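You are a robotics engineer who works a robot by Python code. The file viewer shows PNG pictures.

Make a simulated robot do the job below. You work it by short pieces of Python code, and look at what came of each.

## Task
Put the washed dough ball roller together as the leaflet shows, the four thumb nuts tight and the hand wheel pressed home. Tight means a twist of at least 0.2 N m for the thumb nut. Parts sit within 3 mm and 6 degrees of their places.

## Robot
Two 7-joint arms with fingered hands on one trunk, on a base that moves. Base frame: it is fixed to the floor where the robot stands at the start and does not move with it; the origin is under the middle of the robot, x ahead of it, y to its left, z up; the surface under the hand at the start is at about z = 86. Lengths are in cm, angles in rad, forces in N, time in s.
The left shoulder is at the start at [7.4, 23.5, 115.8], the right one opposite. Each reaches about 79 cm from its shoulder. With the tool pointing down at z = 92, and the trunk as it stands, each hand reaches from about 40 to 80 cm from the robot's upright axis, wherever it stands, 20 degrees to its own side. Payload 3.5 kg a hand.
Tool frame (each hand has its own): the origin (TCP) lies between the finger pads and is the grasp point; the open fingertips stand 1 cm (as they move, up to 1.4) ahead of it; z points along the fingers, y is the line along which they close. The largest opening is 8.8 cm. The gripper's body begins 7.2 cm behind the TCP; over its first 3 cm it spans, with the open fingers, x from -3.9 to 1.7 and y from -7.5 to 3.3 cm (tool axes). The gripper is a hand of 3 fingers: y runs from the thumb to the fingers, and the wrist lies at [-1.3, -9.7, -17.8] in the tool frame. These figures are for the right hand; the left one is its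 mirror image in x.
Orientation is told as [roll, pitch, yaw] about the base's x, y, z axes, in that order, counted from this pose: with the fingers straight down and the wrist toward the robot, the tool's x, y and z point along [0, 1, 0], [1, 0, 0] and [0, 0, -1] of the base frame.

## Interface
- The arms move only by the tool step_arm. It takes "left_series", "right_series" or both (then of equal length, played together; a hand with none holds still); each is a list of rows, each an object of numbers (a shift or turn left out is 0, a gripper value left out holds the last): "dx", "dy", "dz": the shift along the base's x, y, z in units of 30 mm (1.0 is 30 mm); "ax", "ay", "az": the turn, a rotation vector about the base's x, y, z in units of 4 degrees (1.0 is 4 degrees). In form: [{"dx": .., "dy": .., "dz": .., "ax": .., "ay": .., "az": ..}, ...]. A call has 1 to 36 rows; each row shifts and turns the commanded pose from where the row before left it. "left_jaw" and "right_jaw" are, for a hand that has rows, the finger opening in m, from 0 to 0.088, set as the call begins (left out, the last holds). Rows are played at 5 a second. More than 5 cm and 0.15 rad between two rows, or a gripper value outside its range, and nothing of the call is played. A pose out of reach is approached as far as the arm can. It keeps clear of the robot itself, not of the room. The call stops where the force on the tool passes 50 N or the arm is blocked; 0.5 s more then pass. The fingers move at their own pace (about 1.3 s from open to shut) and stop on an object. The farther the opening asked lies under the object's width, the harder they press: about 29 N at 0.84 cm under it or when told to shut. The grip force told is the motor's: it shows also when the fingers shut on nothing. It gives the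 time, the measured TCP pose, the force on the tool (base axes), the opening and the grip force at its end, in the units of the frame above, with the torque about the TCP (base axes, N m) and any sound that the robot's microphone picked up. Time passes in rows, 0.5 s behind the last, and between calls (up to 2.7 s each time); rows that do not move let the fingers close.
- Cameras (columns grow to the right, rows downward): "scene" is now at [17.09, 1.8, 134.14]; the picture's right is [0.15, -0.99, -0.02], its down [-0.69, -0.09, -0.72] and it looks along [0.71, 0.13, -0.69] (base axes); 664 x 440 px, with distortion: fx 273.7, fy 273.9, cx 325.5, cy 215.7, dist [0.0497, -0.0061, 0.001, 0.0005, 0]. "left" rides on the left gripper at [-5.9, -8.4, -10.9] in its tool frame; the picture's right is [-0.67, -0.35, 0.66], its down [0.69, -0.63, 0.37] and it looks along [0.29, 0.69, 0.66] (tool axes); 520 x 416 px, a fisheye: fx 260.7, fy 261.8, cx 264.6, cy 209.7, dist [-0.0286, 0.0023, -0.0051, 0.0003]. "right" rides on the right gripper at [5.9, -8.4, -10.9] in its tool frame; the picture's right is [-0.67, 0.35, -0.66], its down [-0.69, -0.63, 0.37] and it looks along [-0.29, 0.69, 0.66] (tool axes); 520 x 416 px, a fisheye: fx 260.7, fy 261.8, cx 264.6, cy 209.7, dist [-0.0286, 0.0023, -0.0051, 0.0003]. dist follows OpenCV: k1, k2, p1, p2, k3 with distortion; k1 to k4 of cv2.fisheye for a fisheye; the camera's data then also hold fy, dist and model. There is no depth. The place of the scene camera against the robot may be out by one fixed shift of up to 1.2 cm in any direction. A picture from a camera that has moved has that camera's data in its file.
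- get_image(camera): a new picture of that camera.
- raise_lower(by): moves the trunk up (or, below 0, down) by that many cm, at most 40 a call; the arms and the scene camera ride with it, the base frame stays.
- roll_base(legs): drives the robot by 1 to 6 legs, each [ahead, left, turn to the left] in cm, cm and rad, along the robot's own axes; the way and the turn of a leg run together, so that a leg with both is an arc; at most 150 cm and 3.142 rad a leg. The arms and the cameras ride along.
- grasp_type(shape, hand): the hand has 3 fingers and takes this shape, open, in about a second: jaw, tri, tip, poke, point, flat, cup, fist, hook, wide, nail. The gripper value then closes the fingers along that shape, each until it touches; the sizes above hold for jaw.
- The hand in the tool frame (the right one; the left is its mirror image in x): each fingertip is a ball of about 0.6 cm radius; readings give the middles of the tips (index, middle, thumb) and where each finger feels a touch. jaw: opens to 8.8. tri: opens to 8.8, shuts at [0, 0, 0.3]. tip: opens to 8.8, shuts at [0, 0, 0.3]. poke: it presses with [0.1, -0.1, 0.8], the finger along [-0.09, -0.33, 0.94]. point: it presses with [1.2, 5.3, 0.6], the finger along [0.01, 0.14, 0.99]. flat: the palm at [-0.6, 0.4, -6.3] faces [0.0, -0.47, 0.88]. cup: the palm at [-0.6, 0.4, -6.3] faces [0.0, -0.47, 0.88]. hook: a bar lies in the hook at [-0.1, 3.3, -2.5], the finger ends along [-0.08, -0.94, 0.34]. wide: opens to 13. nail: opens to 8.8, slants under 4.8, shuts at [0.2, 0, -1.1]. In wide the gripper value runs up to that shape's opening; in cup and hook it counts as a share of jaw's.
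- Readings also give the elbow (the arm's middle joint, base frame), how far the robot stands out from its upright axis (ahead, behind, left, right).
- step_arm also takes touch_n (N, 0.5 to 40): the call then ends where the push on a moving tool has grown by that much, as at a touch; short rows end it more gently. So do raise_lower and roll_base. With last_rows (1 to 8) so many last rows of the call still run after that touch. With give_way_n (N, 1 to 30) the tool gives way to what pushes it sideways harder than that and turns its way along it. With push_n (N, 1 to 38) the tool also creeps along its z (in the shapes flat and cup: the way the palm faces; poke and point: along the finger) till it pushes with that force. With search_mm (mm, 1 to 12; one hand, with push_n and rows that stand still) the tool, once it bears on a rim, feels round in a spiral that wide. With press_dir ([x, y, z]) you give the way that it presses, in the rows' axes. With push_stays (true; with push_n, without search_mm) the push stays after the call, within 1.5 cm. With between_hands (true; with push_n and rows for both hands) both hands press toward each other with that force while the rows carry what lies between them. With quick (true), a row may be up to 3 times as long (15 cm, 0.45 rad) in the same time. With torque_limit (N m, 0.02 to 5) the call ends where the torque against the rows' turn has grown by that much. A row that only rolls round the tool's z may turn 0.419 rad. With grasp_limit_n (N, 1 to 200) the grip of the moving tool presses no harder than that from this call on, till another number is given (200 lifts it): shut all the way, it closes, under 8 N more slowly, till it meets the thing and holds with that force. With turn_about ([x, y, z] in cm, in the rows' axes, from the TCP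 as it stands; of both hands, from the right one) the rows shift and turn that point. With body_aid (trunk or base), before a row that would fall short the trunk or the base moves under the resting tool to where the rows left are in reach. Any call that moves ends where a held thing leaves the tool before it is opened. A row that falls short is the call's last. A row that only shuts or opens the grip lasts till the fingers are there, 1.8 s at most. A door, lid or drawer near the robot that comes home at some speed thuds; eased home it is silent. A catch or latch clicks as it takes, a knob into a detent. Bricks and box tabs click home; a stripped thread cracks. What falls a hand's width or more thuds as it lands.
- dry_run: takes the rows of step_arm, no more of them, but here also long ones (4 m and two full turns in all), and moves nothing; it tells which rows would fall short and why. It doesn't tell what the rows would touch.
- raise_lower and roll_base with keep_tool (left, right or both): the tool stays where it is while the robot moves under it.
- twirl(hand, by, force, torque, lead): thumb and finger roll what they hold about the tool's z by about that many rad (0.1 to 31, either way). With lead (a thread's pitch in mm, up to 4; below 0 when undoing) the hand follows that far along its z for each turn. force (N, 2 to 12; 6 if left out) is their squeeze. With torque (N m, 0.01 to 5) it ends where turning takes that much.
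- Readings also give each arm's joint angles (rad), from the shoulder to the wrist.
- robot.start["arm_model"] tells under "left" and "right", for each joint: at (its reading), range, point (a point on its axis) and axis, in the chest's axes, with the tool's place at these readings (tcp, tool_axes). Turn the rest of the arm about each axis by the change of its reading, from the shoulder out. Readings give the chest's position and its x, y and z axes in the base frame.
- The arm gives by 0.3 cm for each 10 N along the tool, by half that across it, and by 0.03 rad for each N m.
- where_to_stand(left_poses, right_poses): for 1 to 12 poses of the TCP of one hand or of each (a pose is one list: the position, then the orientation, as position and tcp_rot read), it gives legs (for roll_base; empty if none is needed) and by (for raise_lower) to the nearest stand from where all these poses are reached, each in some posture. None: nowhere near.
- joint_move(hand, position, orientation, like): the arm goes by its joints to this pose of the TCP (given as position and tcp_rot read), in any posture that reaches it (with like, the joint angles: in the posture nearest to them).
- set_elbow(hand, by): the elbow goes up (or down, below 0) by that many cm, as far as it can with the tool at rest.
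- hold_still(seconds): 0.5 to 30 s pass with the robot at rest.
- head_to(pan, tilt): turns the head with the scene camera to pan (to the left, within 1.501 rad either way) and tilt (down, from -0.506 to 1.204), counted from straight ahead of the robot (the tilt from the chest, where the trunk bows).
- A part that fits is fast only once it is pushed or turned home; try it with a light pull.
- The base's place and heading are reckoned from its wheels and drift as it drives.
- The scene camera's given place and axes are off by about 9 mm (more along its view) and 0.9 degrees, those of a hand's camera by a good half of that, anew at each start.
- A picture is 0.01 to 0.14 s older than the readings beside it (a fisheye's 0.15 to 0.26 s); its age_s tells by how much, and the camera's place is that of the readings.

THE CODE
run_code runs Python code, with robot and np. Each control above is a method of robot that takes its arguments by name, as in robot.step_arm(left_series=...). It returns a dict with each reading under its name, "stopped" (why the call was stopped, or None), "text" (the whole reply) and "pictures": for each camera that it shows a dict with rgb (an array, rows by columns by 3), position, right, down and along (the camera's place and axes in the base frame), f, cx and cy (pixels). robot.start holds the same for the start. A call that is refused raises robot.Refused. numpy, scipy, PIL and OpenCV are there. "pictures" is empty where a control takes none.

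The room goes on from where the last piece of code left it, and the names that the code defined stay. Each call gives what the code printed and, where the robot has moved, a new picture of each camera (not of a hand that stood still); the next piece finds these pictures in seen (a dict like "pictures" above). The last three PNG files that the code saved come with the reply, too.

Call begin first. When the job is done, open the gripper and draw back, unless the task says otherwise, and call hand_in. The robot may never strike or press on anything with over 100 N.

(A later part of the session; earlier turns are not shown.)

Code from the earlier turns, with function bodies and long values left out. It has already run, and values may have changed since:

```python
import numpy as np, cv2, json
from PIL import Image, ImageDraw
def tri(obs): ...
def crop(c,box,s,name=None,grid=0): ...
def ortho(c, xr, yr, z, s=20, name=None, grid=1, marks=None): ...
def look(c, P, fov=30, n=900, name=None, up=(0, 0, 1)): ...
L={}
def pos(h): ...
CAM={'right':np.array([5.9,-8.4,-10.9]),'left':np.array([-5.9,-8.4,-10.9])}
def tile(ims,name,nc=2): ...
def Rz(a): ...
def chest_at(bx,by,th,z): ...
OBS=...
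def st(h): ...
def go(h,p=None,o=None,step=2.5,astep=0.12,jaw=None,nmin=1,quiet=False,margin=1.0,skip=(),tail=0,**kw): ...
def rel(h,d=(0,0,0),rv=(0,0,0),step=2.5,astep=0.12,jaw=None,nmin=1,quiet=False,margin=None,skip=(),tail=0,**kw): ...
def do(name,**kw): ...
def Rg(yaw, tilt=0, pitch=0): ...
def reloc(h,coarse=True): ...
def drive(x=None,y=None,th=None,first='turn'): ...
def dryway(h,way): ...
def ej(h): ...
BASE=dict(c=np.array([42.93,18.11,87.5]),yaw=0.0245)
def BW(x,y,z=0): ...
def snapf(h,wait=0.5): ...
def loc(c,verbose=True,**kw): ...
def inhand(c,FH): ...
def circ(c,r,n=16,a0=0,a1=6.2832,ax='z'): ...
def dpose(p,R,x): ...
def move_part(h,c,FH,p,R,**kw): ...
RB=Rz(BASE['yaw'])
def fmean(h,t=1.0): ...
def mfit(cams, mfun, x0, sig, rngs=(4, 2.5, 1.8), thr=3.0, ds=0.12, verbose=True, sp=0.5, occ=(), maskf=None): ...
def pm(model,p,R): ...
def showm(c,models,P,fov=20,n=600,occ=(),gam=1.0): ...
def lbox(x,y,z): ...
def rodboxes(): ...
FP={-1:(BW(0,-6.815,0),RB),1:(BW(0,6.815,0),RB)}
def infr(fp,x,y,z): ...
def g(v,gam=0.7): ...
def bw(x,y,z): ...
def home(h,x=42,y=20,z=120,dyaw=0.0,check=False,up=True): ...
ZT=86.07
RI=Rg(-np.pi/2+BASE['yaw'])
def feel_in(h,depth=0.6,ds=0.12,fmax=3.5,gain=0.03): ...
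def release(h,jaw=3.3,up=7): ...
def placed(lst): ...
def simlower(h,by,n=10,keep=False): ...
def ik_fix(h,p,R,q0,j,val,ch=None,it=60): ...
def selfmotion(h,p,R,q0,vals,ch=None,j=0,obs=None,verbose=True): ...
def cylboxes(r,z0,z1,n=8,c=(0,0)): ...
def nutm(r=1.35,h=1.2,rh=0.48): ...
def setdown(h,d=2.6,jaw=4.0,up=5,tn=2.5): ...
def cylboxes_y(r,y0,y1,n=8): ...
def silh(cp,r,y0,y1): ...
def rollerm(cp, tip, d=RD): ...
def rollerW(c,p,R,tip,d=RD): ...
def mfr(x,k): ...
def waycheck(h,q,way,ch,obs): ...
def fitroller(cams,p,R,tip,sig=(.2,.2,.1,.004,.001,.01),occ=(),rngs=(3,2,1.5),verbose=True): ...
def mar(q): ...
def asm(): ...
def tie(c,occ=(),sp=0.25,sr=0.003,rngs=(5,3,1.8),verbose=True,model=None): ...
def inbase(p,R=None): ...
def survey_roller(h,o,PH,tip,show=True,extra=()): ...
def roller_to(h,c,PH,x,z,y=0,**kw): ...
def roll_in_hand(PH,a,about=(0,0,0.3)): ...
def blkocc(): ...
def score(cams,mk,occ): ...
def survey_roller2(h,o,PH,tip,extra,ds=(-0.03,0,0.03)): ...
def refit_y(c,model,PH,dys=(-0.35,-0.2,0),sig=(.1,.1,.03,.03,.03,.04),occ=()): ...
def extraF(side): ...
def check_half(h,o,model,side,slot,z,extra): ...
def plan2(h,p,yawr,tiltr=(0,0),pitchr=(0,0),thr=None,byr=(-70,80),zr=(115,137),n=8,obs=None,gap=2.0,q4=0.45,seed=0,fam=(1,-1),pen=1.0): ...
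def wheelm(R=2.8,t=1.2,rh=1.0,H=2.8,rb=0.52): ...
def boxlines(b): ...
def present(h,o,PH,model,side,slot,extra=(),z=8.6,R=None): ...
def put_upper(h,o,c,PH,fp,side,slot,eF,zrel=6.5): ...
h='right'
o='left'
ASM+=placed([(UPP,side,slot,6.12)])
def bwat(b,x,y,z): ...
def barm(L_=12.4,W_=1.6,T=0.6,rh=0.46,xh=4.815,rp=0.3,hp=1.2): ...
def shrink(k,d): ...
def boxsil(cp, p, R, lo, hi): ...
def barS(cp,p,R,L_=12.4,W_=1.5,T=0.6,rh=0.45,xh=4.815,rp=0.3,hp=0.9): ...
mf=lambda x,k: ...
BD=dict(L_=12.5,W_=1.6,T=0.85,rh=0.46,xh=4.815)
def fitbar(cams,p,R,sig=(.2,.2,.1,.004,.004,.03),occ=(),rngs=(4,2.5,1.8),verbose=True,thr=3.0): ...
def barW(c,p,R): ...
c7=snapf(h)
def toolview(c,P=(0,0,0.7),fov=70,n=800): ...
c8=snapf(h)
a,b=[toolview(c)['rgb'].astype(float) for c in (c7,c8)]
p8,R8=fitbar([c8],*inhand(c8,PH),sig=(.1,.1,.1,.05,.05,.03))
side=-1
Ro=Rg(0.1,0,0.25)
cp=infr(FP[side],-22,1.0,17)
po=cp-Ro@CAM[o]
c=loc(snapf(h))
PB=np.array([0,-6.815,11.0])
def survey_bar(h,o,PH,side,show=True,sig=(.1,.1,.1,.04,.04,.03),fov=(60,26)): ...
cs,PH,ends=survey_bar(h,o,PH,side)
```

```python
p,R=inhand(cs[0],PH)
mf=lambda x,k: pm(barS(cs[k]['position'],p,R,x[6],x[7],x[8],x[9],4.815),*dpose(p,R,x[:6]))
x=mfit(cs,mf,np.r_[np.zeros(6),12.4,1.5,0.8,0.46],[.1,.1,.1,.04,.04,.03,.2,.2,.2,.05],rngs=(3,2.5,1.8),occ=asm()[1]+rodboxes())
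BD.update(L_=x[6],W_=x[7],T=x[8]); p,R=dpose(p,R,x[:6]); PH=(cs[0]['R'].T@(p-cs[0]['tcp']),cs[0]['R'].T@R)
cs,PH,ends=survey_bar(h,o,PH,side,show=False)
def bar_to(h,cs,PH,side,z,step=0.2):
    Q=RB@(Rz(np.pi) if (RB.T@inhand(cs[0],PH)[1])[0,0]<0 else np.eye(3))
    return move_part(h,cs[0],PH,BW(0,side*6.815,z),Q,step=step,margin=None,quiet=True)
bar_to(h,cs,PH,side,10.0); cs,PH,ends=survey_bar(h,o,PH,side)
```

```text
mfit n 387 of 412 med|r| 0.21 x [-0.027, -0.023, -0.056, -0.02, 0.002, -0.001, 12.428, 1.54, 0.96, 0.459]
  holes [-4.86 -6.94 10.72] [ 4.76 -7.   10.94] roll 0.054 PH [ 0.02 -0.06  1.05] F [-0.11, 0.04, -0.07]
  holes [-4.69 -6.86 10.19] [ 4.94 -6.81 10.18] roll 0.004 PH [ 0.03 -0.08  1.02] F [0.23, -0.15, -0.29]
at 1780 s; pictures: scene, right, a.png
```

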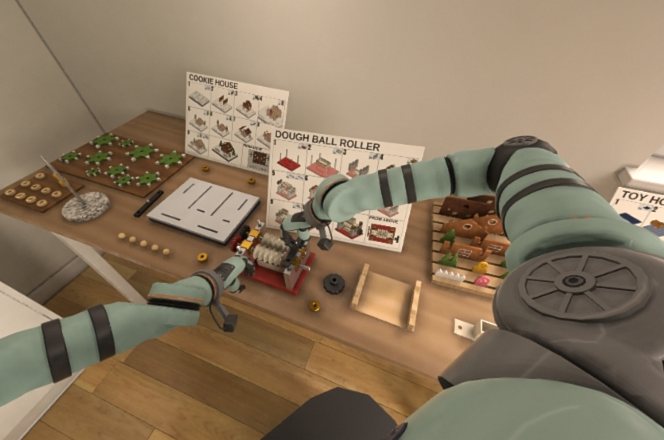

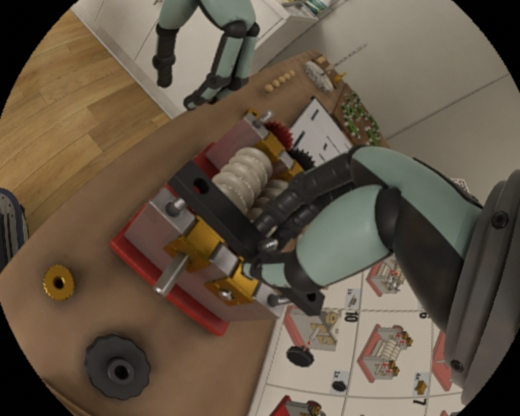

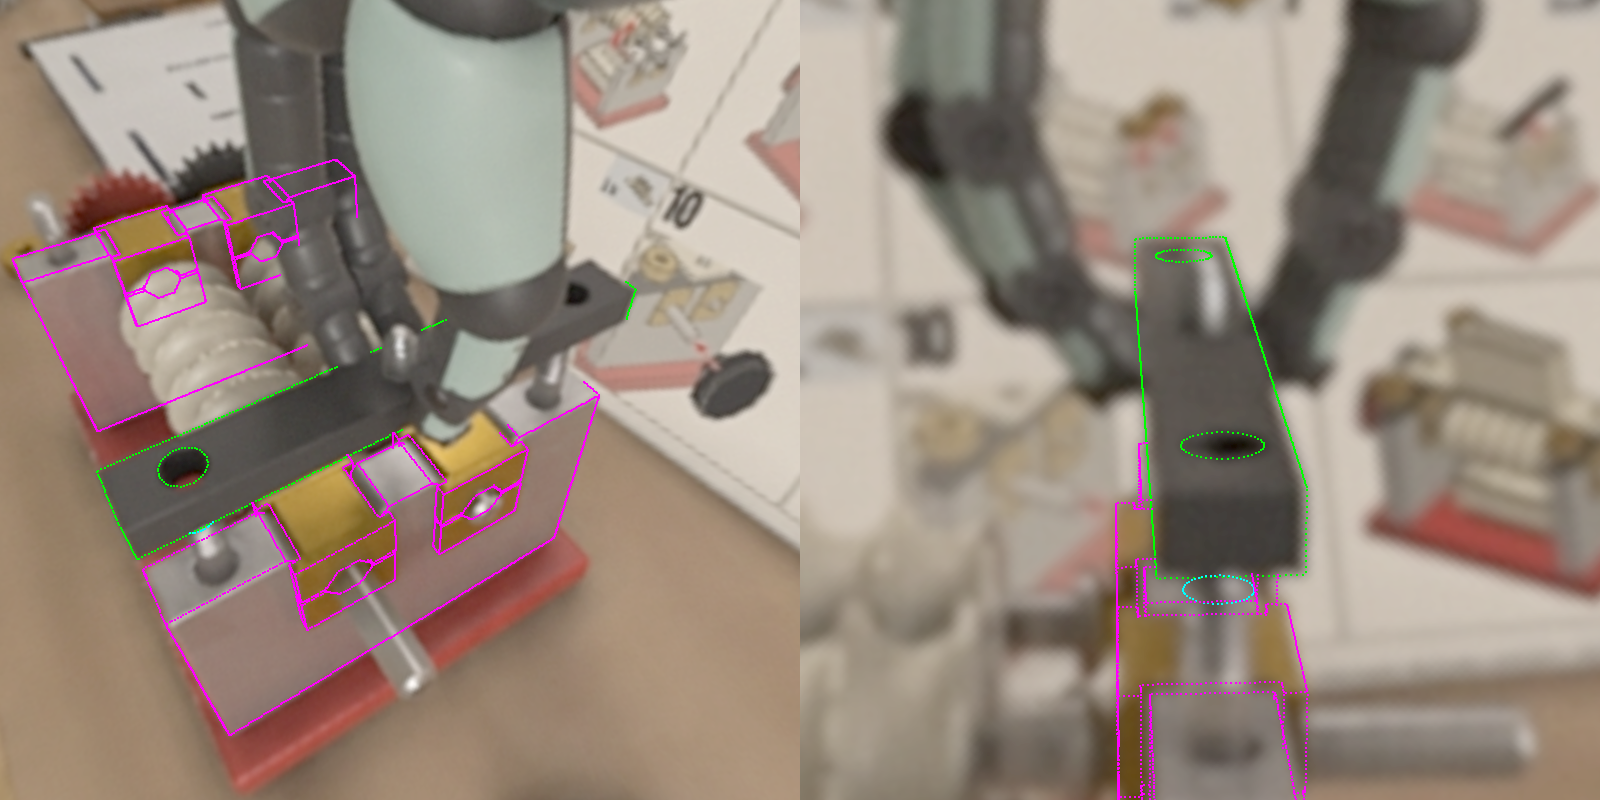

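```python
for z in (9.85,9.8):
    bar_to(h,cs,PH,side,z); cs,PH,ends=survey_bar(h,o,PH,side)
    e=np.array([ends[0][:2]-[-4.815,side*6.815],ends[1][:2]-[4.815,side*6.815]])
    if np.abs(e).max()<0.06: break
```

```text
holes [-4.8  -6.84  9.84] [ 4.83 -6.78  9.82] roll 0.000 PH [ 0.03 -0.07  1.04] F [-0.03, 0.46, -0.3]
at 1781 s; pictures: scene, right, a.png
```

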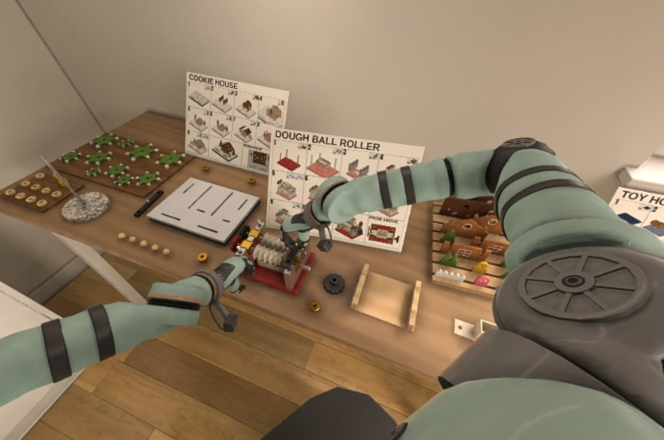

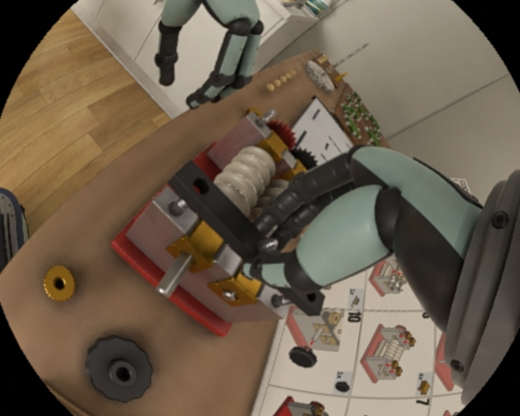

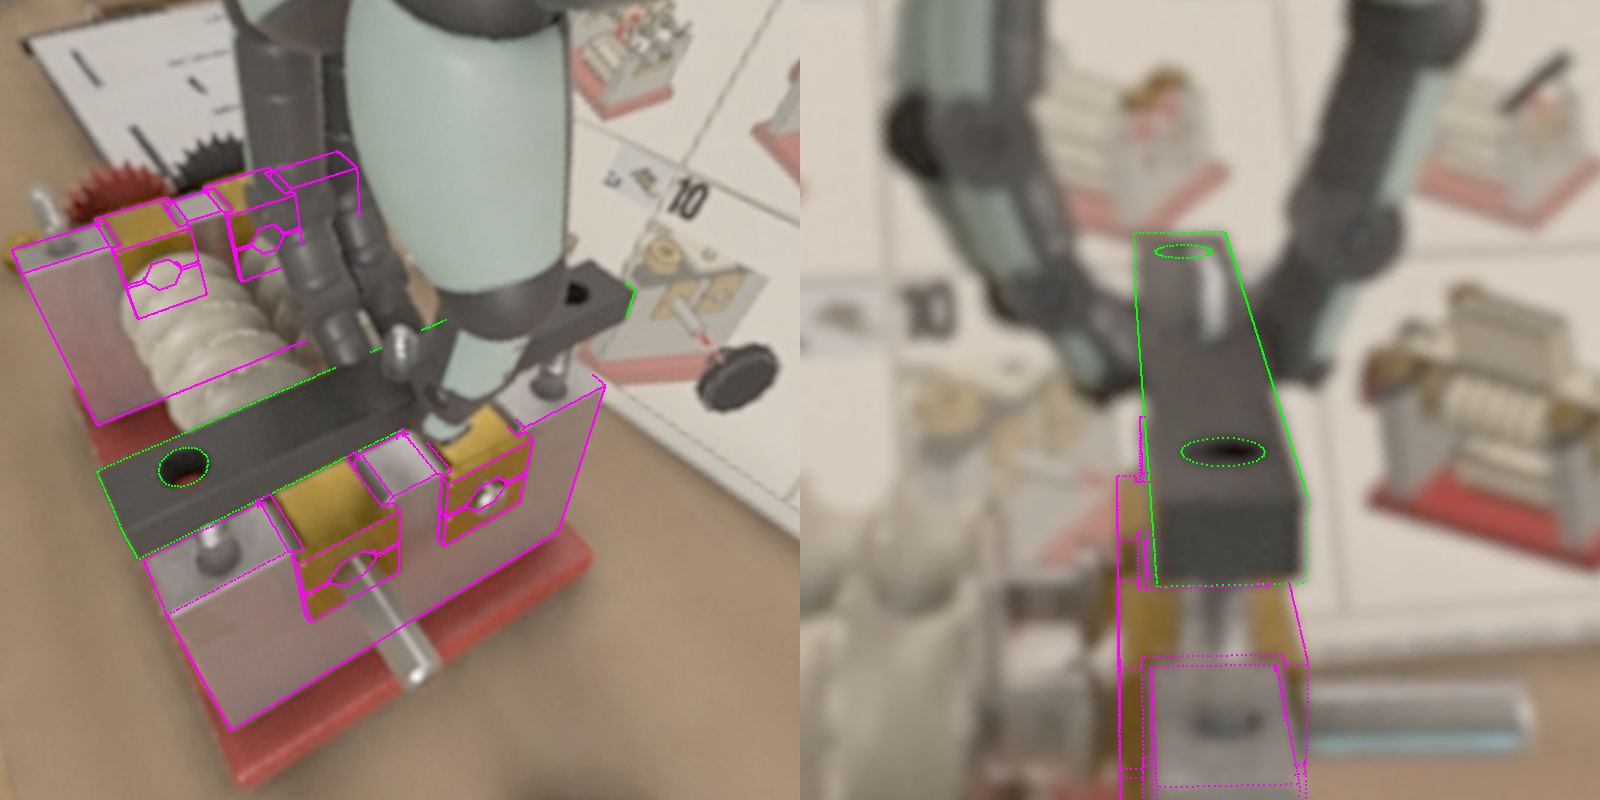

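```python
ok=feel_in(h,depth=0.6,fmax=2.0); print(ok)
cs,PH,ends=survey_bar(h,o,PH,side)
```

```text
d 0.12 dF [-0.39 -0.32  0.17]
  d 0.24 dF [ 1.99 -0.45  0.26]
  d 0.36 dF [ 2.02 -0.5   0.31]
  d 0.48 dF [1.57 0.27 0.62]
  d 0.60 dF [1.31 0.21 0.54]
True
  holes [-4.82 -6.69  9.06] [ 4.81 -6.69  9.17] roll 0.005 PH [ 0.06 -0.01  1.07] F [0.36, -0.06, -0.43]
at 1795 s; pictures: scene, right, a.png
```

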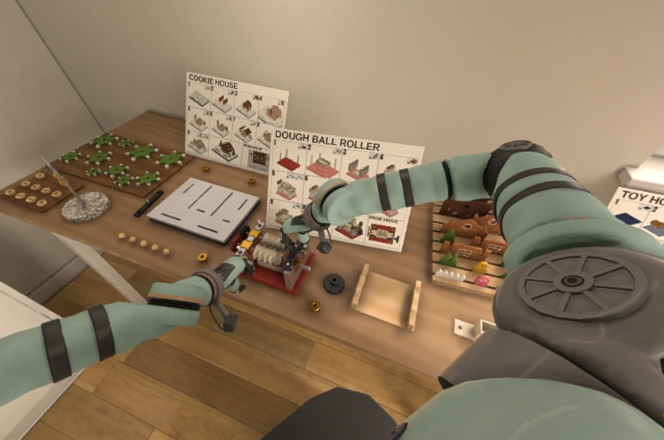

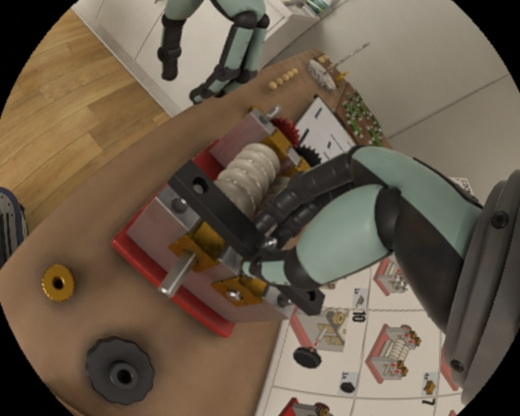

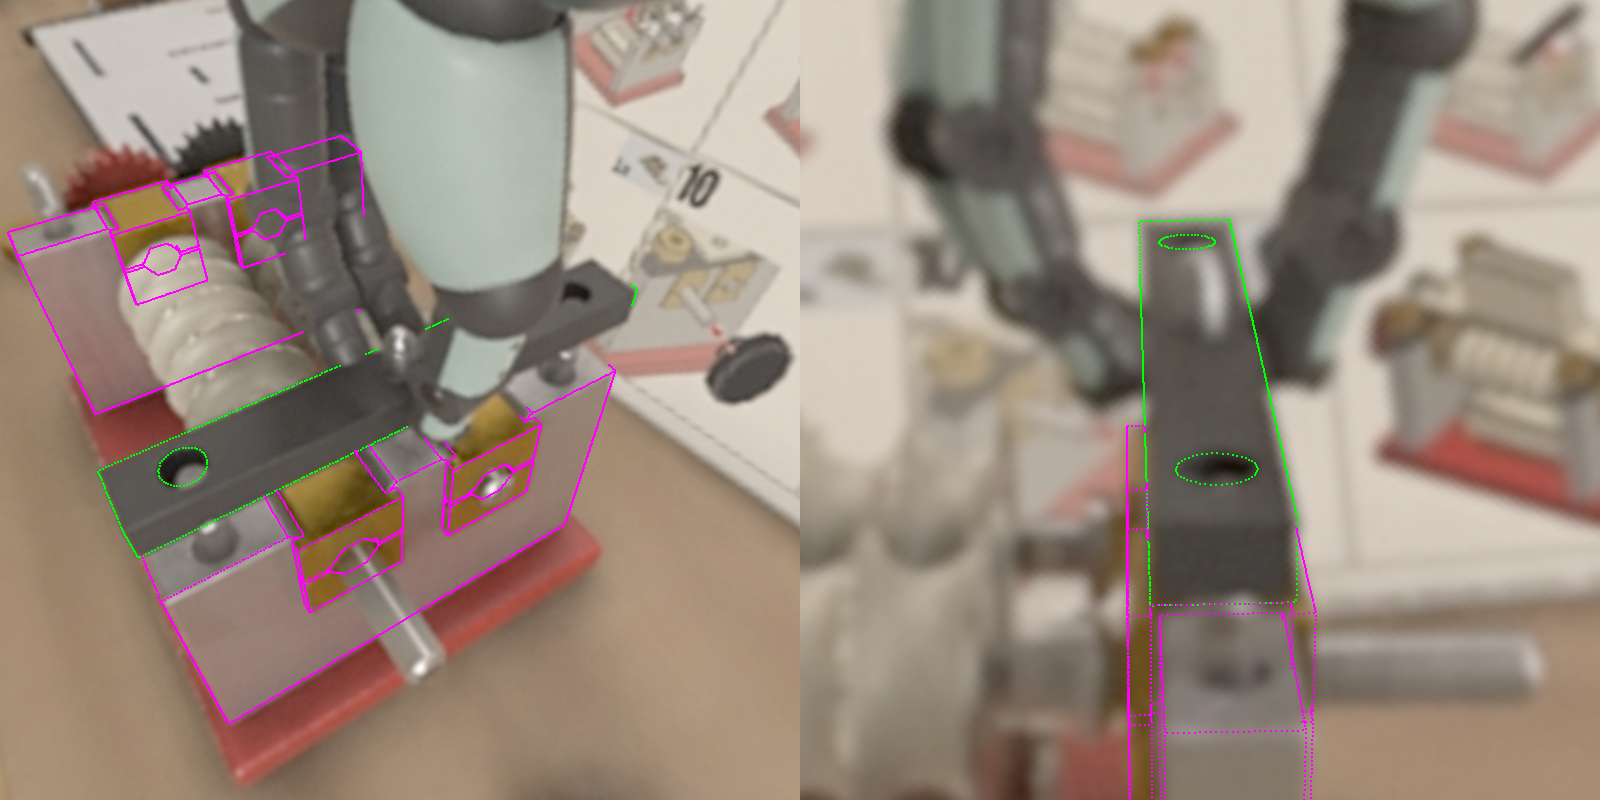

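```python
def slide_down(h,depth,ds=0.25,fmax=2.5,gain=0.03,F0=(0,0,-0.35)):
    d=0
    while d<depth-1e-6:
        rel(h,(0,0,-ds),step=0.1,quiet=True); d+=ds
        f=fmean(h,1.0)-F0; print('  d %.2f'%d,'dF',f)
        if f[2]>fmax: print('blocked'); return False
        if np.linalg.norm(f[:2])>0.8: rel(h,np.r_[np.clip(f[:2]*gain,-.08,.08),0],quiet=True)
    return True
slide_down(h,1.25)
cs,PH,ends=survey_bar(h,o,PH,side)
```

```text
  d 0.25 dF [ 0.1   0.09 -0.41]
  d 0.50 dF [-0.09 -0.01 -0.14]
  d 0.75 dF [ 0.09 -0.47  0.04]
  d 1.00 dF [-0.05 -0.26 -0.13]
  d 1.25 dF [-0.23 -2.16  0.39]
  holes [-4.78 -6.72  8.17] [ 4.84 -6.66  7.87] roll -0.031 PH [0.06 0.   1.06] F [0.19, -0.71, -0.21]
at 1805 s; pictures: scene, right, a.png
```

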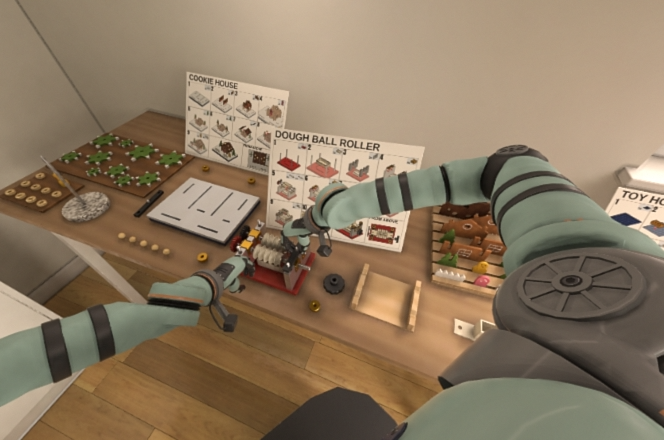

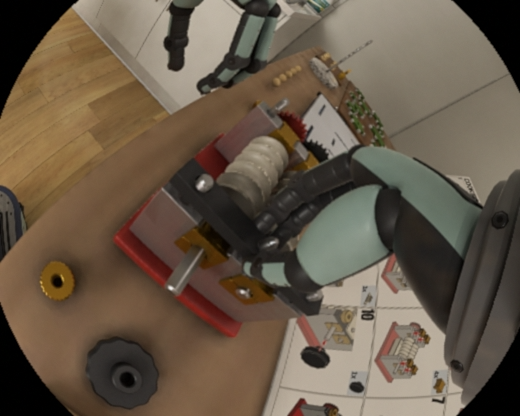

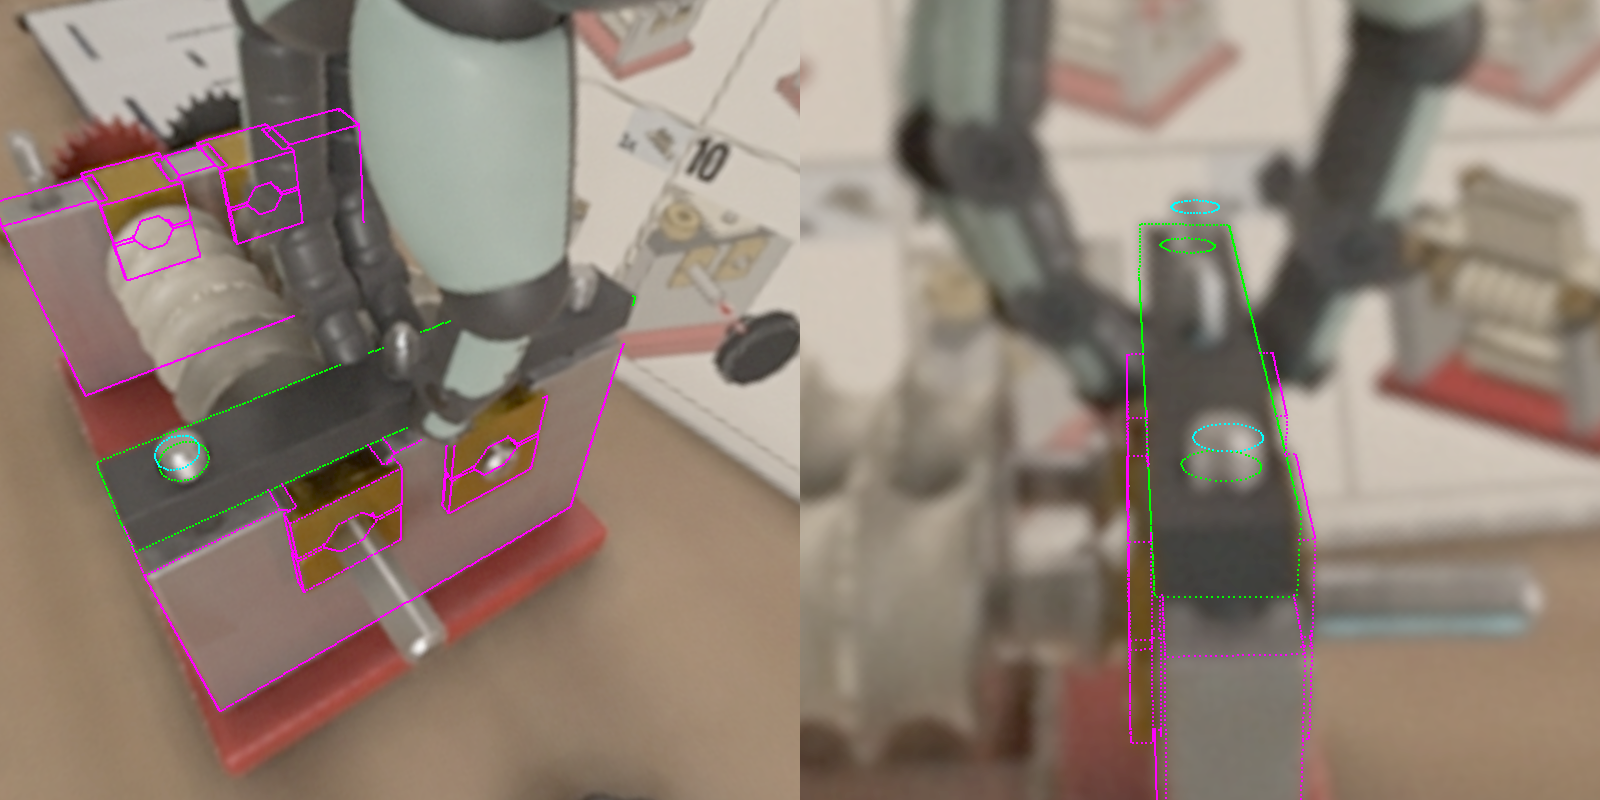

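```python
r=rel(h,(0,0,-0.45),step=0.06,touch_n=2.5); print(fmean(h,1),L.get('right_touch'))
release(h,jaw=2.6,up=5)
def check_bar(h,o,side,z=7.56,fov=(45,26)):
    p,R=BW(0,side*6.815,z),RB
    cs=[loc(snapf(h),verbose=False),loc(snapf(o,0),verbose=False)]
    cs=[tie(c,barW(c,p,R)[1],verbose=False) for c in cs]
    p,R=fitbar(cs,p,R,sig=(.1,.1,.2,.03,.03,.02),occ=asm()[1]+rodboxes(),rngs=(3,2.5,1.8),verbose=False)
    print('  holes',[RB.T@(p+R@[s*4.815,0,0]-BASE['c']) for s in (-1,1)])
    tile([showm(c,[barW(c,p,R)],p,f,800,gam=.6) for c,f in zip(cs,fov)],'a.png'); return cs,p,R
cs,pbar,Rbar=check_bar(h,o,side)
```

```text
right p [42.96 11.47 96.06] rpy [-0.014, -0.002, 1.614] F [1.1, 0.0, 1.8] T [0.02, -0.03, 0.01] w 0.98 gf 7.9 cl (0.6, 'mrollers', 29)
[ 0.73 -0.19  1.04] [[0.78, 0.78, 0.24], [-0.83, 0.8, 0.35], [-0.04, -0.76, 0.35]]
right p [ 43.08  11.45 100.95] rpy [-0.014, 0.0, 1.612] F [-0.5, 0.9, -0.6] T [-0.03, -0.01, 0.0] w 2.67 gf 0.1 cl (5.4, 'mrollers', 29)
  holes [array([-4.81, -6.72,  7.51]), array([ 4.82, -6.74,  7.53])]
at 1813 s; pictures: scene, right, a.png
```

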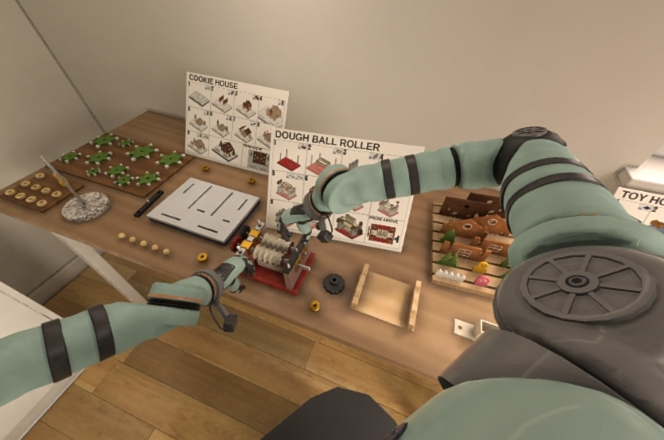

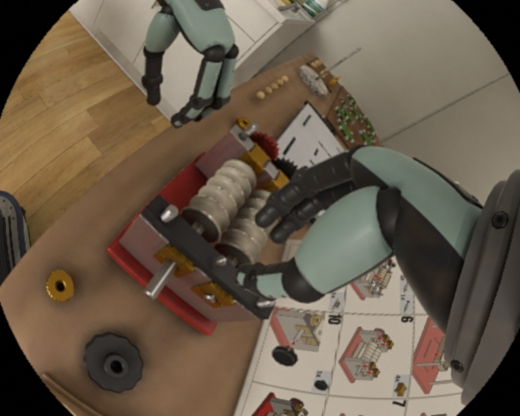

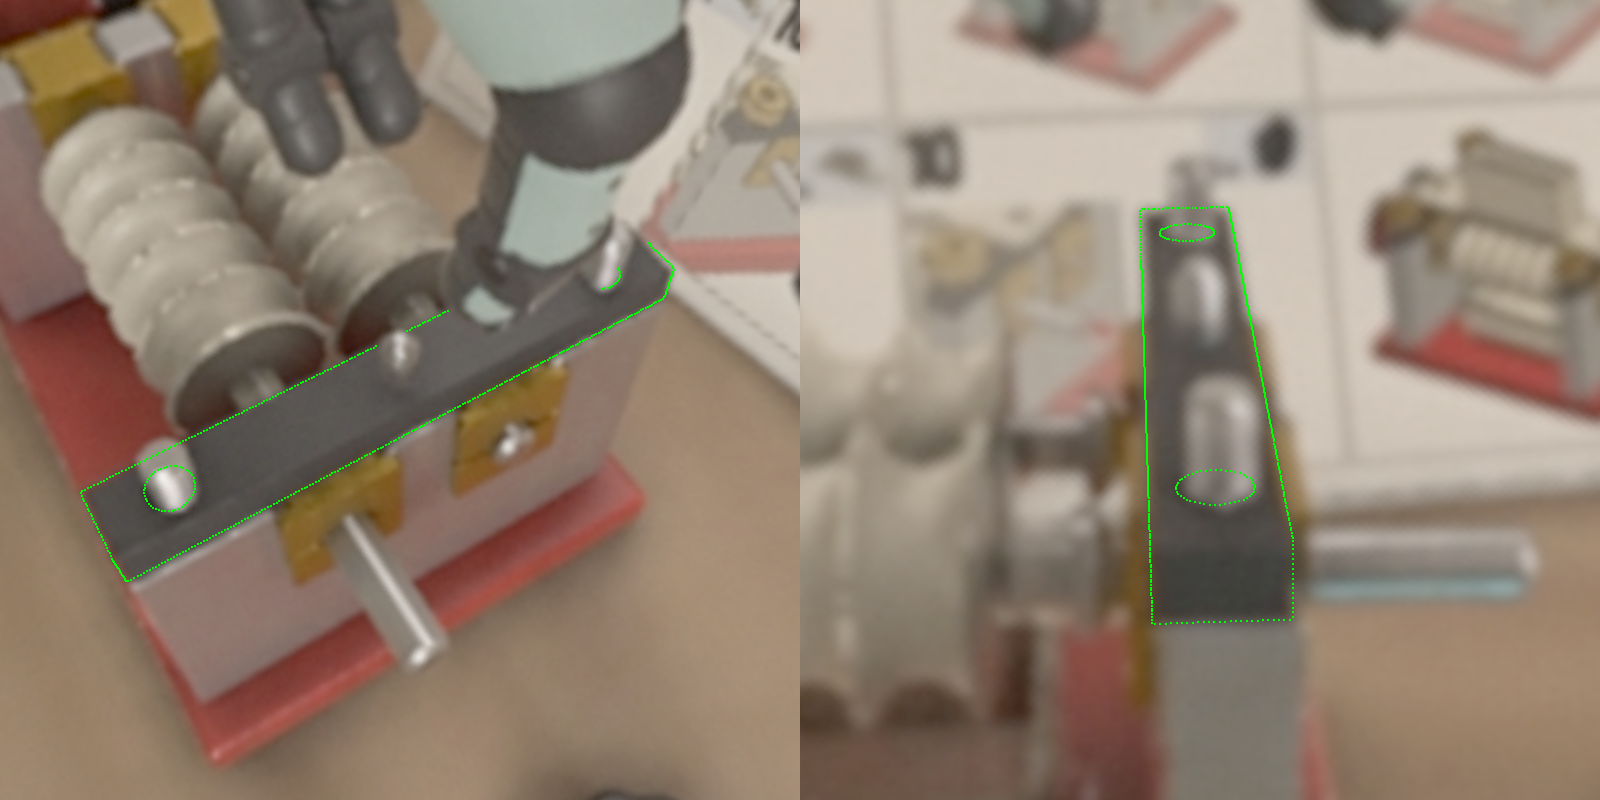

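```python
def barfull(p,R):
    a,w,T=BD['L_']/2,BD['W_']/2,0.9; cs_=[(-a,-w),(a,-w),(a,w),(-a,w)]
    return pm(([],[lbox((-a,a),(-w,w),(0,T))]),p,R)
ASM.append(barfull(pbar,Rbar)); BARS={-1:(pbar,Rbar)}
OBS['barR']=(BW(0,-6.815,8.0),RB,np.array([6.2,.8,.5])); OBS['pinR']=(BW(0,-6.815,8.9),RB,np.array([.3,.3,.5]))
pn=np.array([35.4,3.1,ZT+0.7])
tile([g(look(c,pn,f,700),.6) for c,f in zip(cs,(14,12))],'a.png')
```

```text
at 1813 s; pictures: a.png
```

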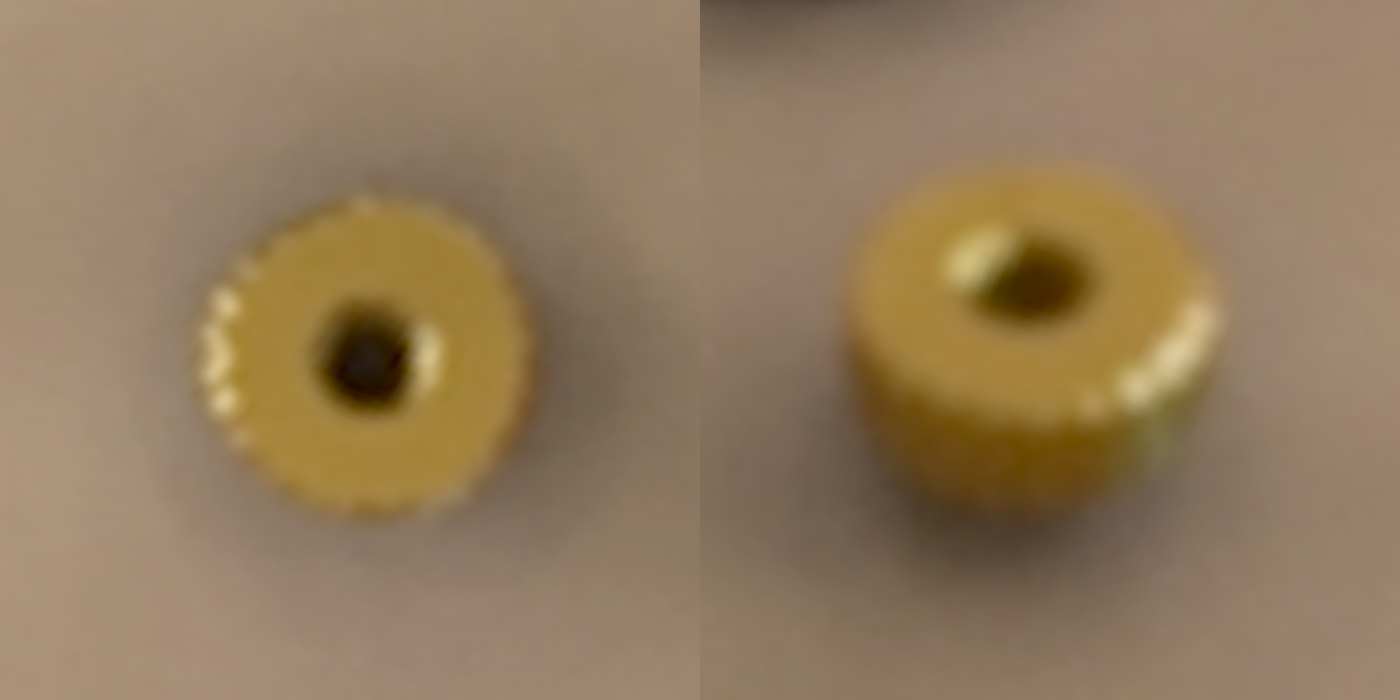

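```python
v=[look(c,pn,f,700) for c,f in zip(cs,(14,12))]
print(tri([(v[0],(372,356)),(v[1],(333,285))]))
Ro=Rg(-0.5,0,0.6); cp=np.array([22,16,91.5]); po=cp-Ro@CAM[o]; print(po)
cp=np.array([17,17,92.0]); po=cp-Ro@CAM[o]; print(po)
dryway(o,[(po+[0,0,10],Ro),(po,Ro)]);
```

```text
(array([35.55,  3.21, 87.37]), [array([-5.2, -1. ]), array([-6. ,  0.1])])
[36.31 14.9  87.25]
[31.31 15.9  87.75]
6 ['every row is in reach']
   [31.31 15.9  97.75] (5.3, 'mrollers', 29) err 0.0 q [ 1.1   0.48 -1.58  1.34 -0.02  0.39  0.95]
   [31.31 15.9  87.75] (4.6, 'fR', 29) err 0.0 q [ 0.93  0.25 -1.57  0.88 -0.13  0.66  0.74]
at 1813 s; pictures: scene
```

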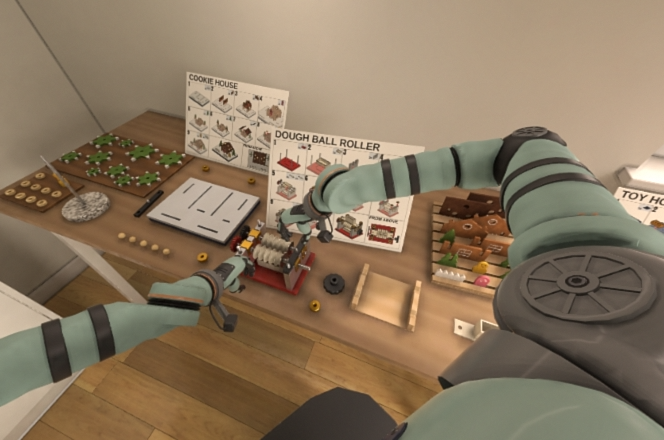

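```python
go(o,pos(o)+[-5,3,10],quiet=True); home('left',x=45,z=117); go(h,pos(h)+[0,0,6],quiet=True); home('right',x=45,z=117)
qh=np.array(L['left_joint angles']); zc=L['chest position'][2]; pb=np.array([47.5,68.5,87.2]); print(zc)
for b in [(-12,66,-0.45),(-5,66,-0.45),(-10,70,-0.6),(-8,75,-0.7),(0,70,-0.7),(5,61,-1.0),(-5,60,-0.3),(-5,55,-0.3)]:
    ch=chest_at(*b,zc)
    w=waycheck('left',qh,[(bwat(b,45,20,117),Rg(b[2])),(pb+[-3,0,16],Rg(-1.55)),(pb+[0,0,10],Rg(-1.55)),(pb,Rg(-1.55))],ch,OBS)
    w2=waycheck('left',w[4][-2],[(pb+[0,0,10],Rg(-1.55)),(pb+[-3,-10,16],Rg(-1.55)),(BW(0,6.8,16),RI),(BW(0,6.8,8.6),RI)],ch,OBS)
    print(b,w[:4],w[4][-1],'|',w2[:4],w2[4][-1])
```

```text
left p [  7.5   34.28 116.92] rpy [0.004, -0.002, 0.995] F [0.3, -0.6, 0.3] T [0.0, -0.01, 0.04] w 1.93 gf 0.1 cl (36.0, 'NL', 29)
   q [1.756, 1.285, -1.751, 2.199, 1.384, -1.236, 1.829] elbow [-25.84  28.69 144.63]
right p [ 41.25  12.66 116.95] rpy [-0.001, -0.004, 0.989] F [0.4, 0.2, -1.0] T [-0.01, 0.02, -0.02] w 2.67 gf 0.1 cl (19.7, 'NR', 30)
   q [1.302, 1.262, -1.196, 2.194, 1.456, -1.548, 1.78] elbow [ 51.36 -20.85 136.89]
132.53
(-12, 66, -0.45) (np.float64(0.001), 0.32, 0.49, (-1.3, 'board', 29)) [ 0.91  0.78 -1.37  0.82  2.54 -0.84 -1.2 ] | (np.float64(0.884), 0.03, 0.71, (5.6, 'gears', 29)) [ 1.17 -0.01 -1.3   0.46  2.01 -0.88 -0.45]
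(-5, 66, -0.45) (np.float64(0.0), 0.33, 0.41, (-1.3, 'board', 29)) [ 0.91  0.97 -1.53  1.3   2.34 -0.51 -1.04] | (np.float64(0.636), 0.03, 0.42, (1.4, 'gears', 29)) [ 1.25 -0.27 -1.19  0.06  2.03 -0.88 -0.62]
(-10, 70, -0.6) (np.float64(0.001), 0.34, 0.43, (-1.3, 'board', 29)) [ 0.86  1.   -1.45  1.15  2.46 -0.57 -1.11] | (np.float64(0.827), 0.07, 0.5, (3.9, 'gears', 29)) [ 1.22 -0.1  -1.22  0.1   2.14 -0.91 -0.61]
(-8, 75, -0.7) (np.float64(0.001), 0.34, 0.36, (-1.3, 'board', 29)) [ 0.86  1.06 -1.52  1.31  2.3  -0.38 -0.93] | (np.float64(0.893), 0.03, 0.35, (4.5, 'gears', 27)) [ 1.21 -0.1  -1.19  0.06  2.06 -0.88 -0.55]
(0, 70, -0.7) (np.float64(0.0), 0.23, 0.04, (-1.3, 'board', 29)) [ 0.94  1.23 -1.81  1.71  0.97 -0.04  0.28] | (np.float64(0.263), 0.12, 0.16, (-0.4, 'fL', 29)) [ 1.28 -0.09 -1.33  0.15  2.06 -0.77 -0.41]
(5, 61, -1.0) (np.float64(0.132), 0.03, 0.06, (-1.3, 'board', 29)) [ 0.97  1.5  -2.5   2.    1.58  0.78 -0.78] | (np.float64(0.068), 0.03, 0.2, (0.5, 'gears', 30)) [ 1.77  0.51 -2.54  1.58  2.83  0.32 -0.54]
(-5, 60, -0.3) (np.float64(0.001), 0.34, 0.46, (-1.3, 'board', 29)) [ 0.92  0.87 -1.47  1.15  2.43 -0.7  -1.17] | (np.float64(0.514), 0.06, 0.55, (0.6, 'gears', 29)) [ 1.27 -0.31 -1.21  0.09  2.07 -0.92 -0.69]
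(-5, 55, -0.3) (np.float64(0.001), 0.31, 0.45, (-1.3, 'board', 29)) [ 0.88  0.96 -1.48  1.16  2.55 -0.74 -1.3 ] | (np.float64(0.185), 0.03, 0.52, (-0.9, 'fL', 29)) [ 1.32 -0.25 -1.39  0.06  2.33 -0.93 -0.77]
at 1822 s; pictures: scene, right, left
```

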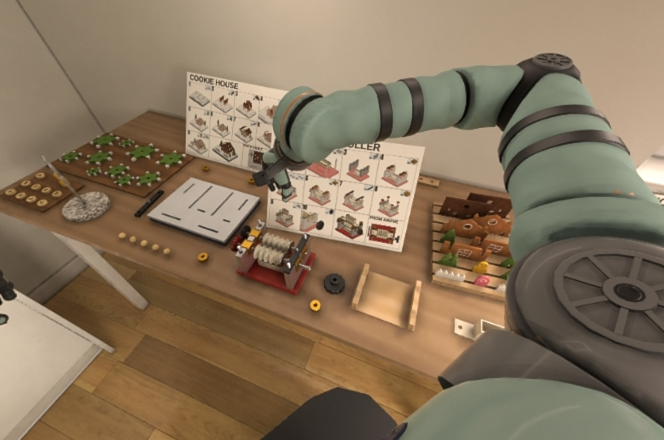

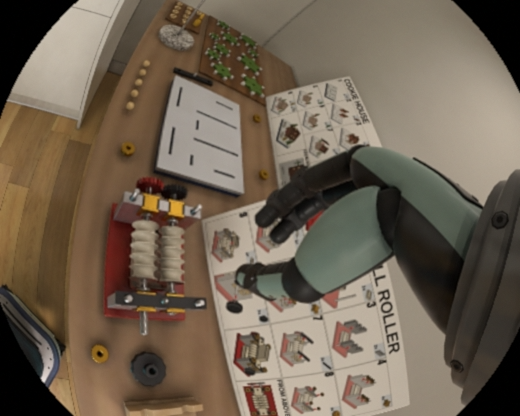

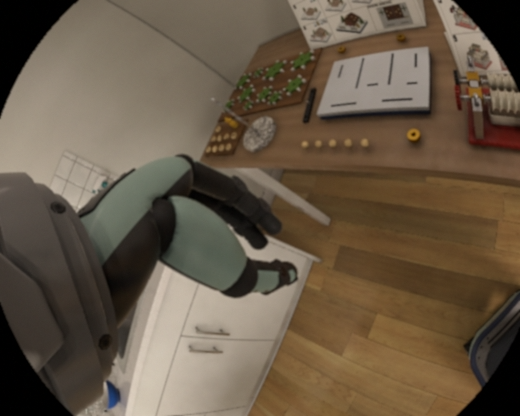

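```python
drive(-11,65,-0.45,first='turn'); reloc('left'); do('head_to',pan=0.4,tilt=0.75); c=snapf('scene')
ortho(c,(32,80),(35,82),ZT,s=18,name='a.png',grid=2);
```

```text
base [-12.56  63.9   -0.41] gap 22.5 None
reloc left n 72 rms 0.23 [ 1.37 -1.22 -0.03] [ 0.05  0.04 -1.26]
W [-0.5086, 0.2074, -0.0438] base [-11.15  63.51  -0.44]
at 1833 s; pictures: scene, right, left, a.png
```

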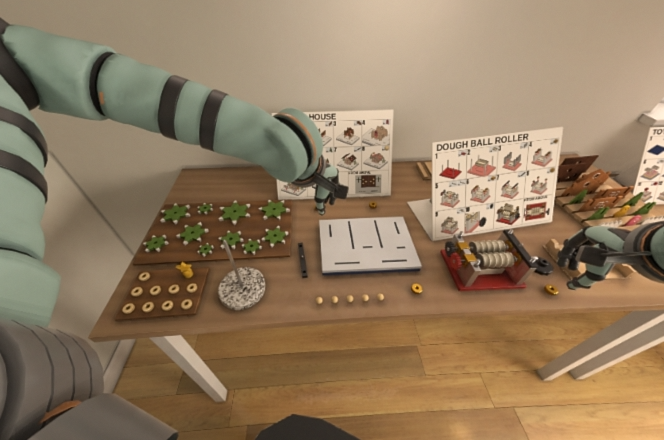

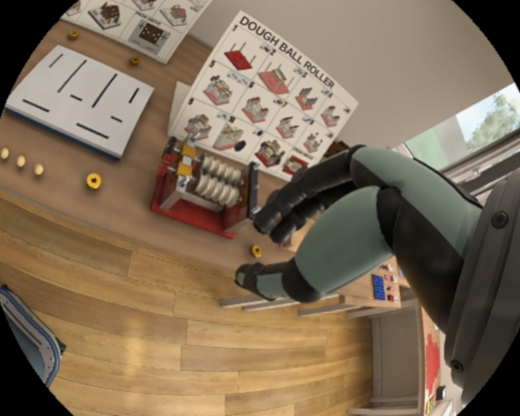

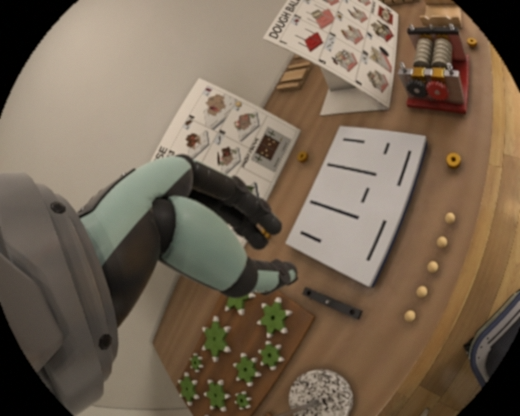

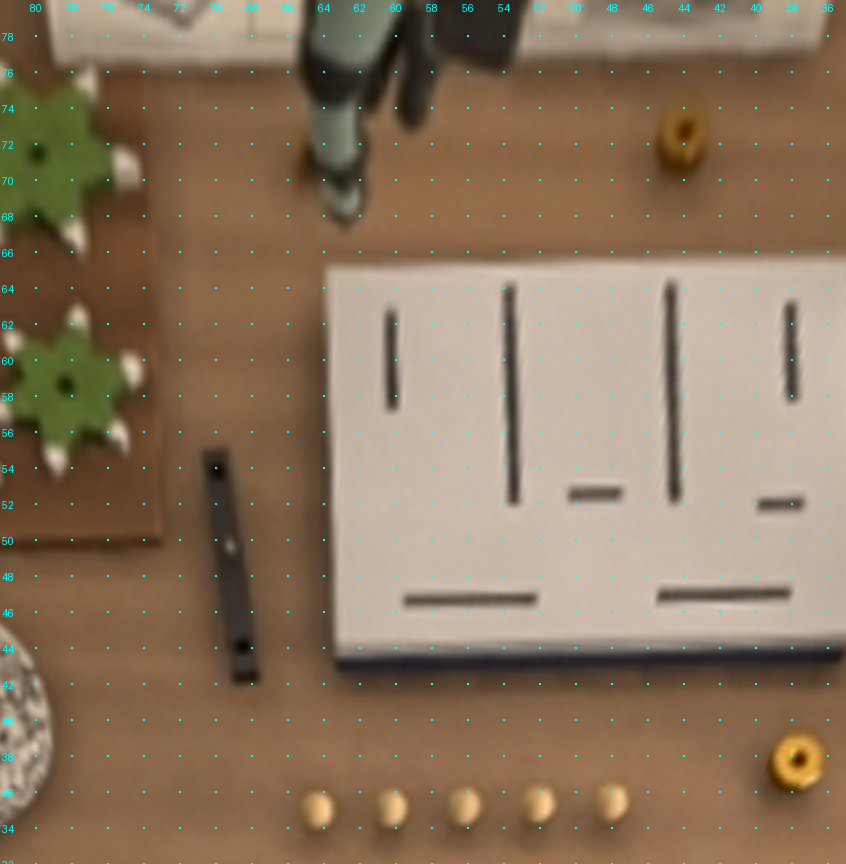

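```python
h,o='left','right'
OBS['board']=(np.array([53.8,48.7,87.2]),np.eye(3),np.array([11.2,15.3,1.2]))
OBS['stars']=(np.array([64,92,87.2]),np.eye(3),np.array([14.5,19,1.3]))
Rl=Rg(0.13-np.pi/2); pb=np.array([48.3,69.1,ZT])
way=[(pb+[-2,0,19],Rl),(pb+[0,0,10],Rl),(pb+[0,0,1.1],Rl)]
dryway(h,way)
cl=snapf('left'); Image.fromarray(g(look(cl,(41,86,92),50,800),.7)).save('a.png'); print(OBS['star'])
```

```text
10 ['every row is in reach']
   [ 46.3   69.1  105.07] (11.5, 'star', 25) err 0.001 q [ 1.23  1.29 -1.55  1.55  2.37 -0.73 -0.67]
   [48.3  69.1  96.07] (6.4, 'star', 25) err 0.0 q [ 1.05  1.09 -1.48  1.27  2.43 -0.7  -0.91]
   [48.3  69.1  87.17] (0.9, 'star', 16) err 0.0 q [ 0.88  0.87 -1.39  0.96  2.5  -0.72 -1.14]
(array([41., 88., 96.]), array([[1., 0., 0.],
       [0., 1., 0.],
       [0., 0., 1.]]), array([ 2.,  2., 10.]))
at 1833 s; pictures: scene, a.png
```

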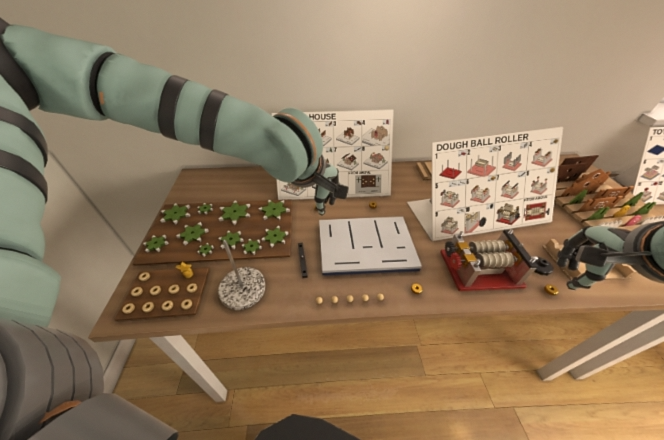

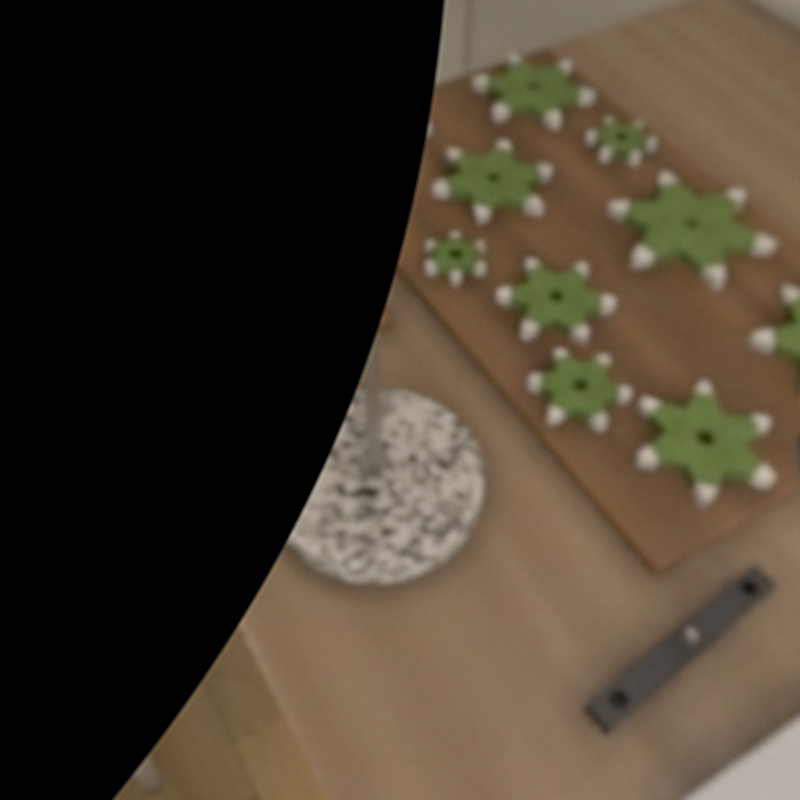

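```python
crop(c,(190,215,290,320),9,'a.png',grid=10)
crop(cl,(270,340,380,416),9,'b.png',grid=10)
```

```text
at 1833 s; pictures: a.png, b.png
```

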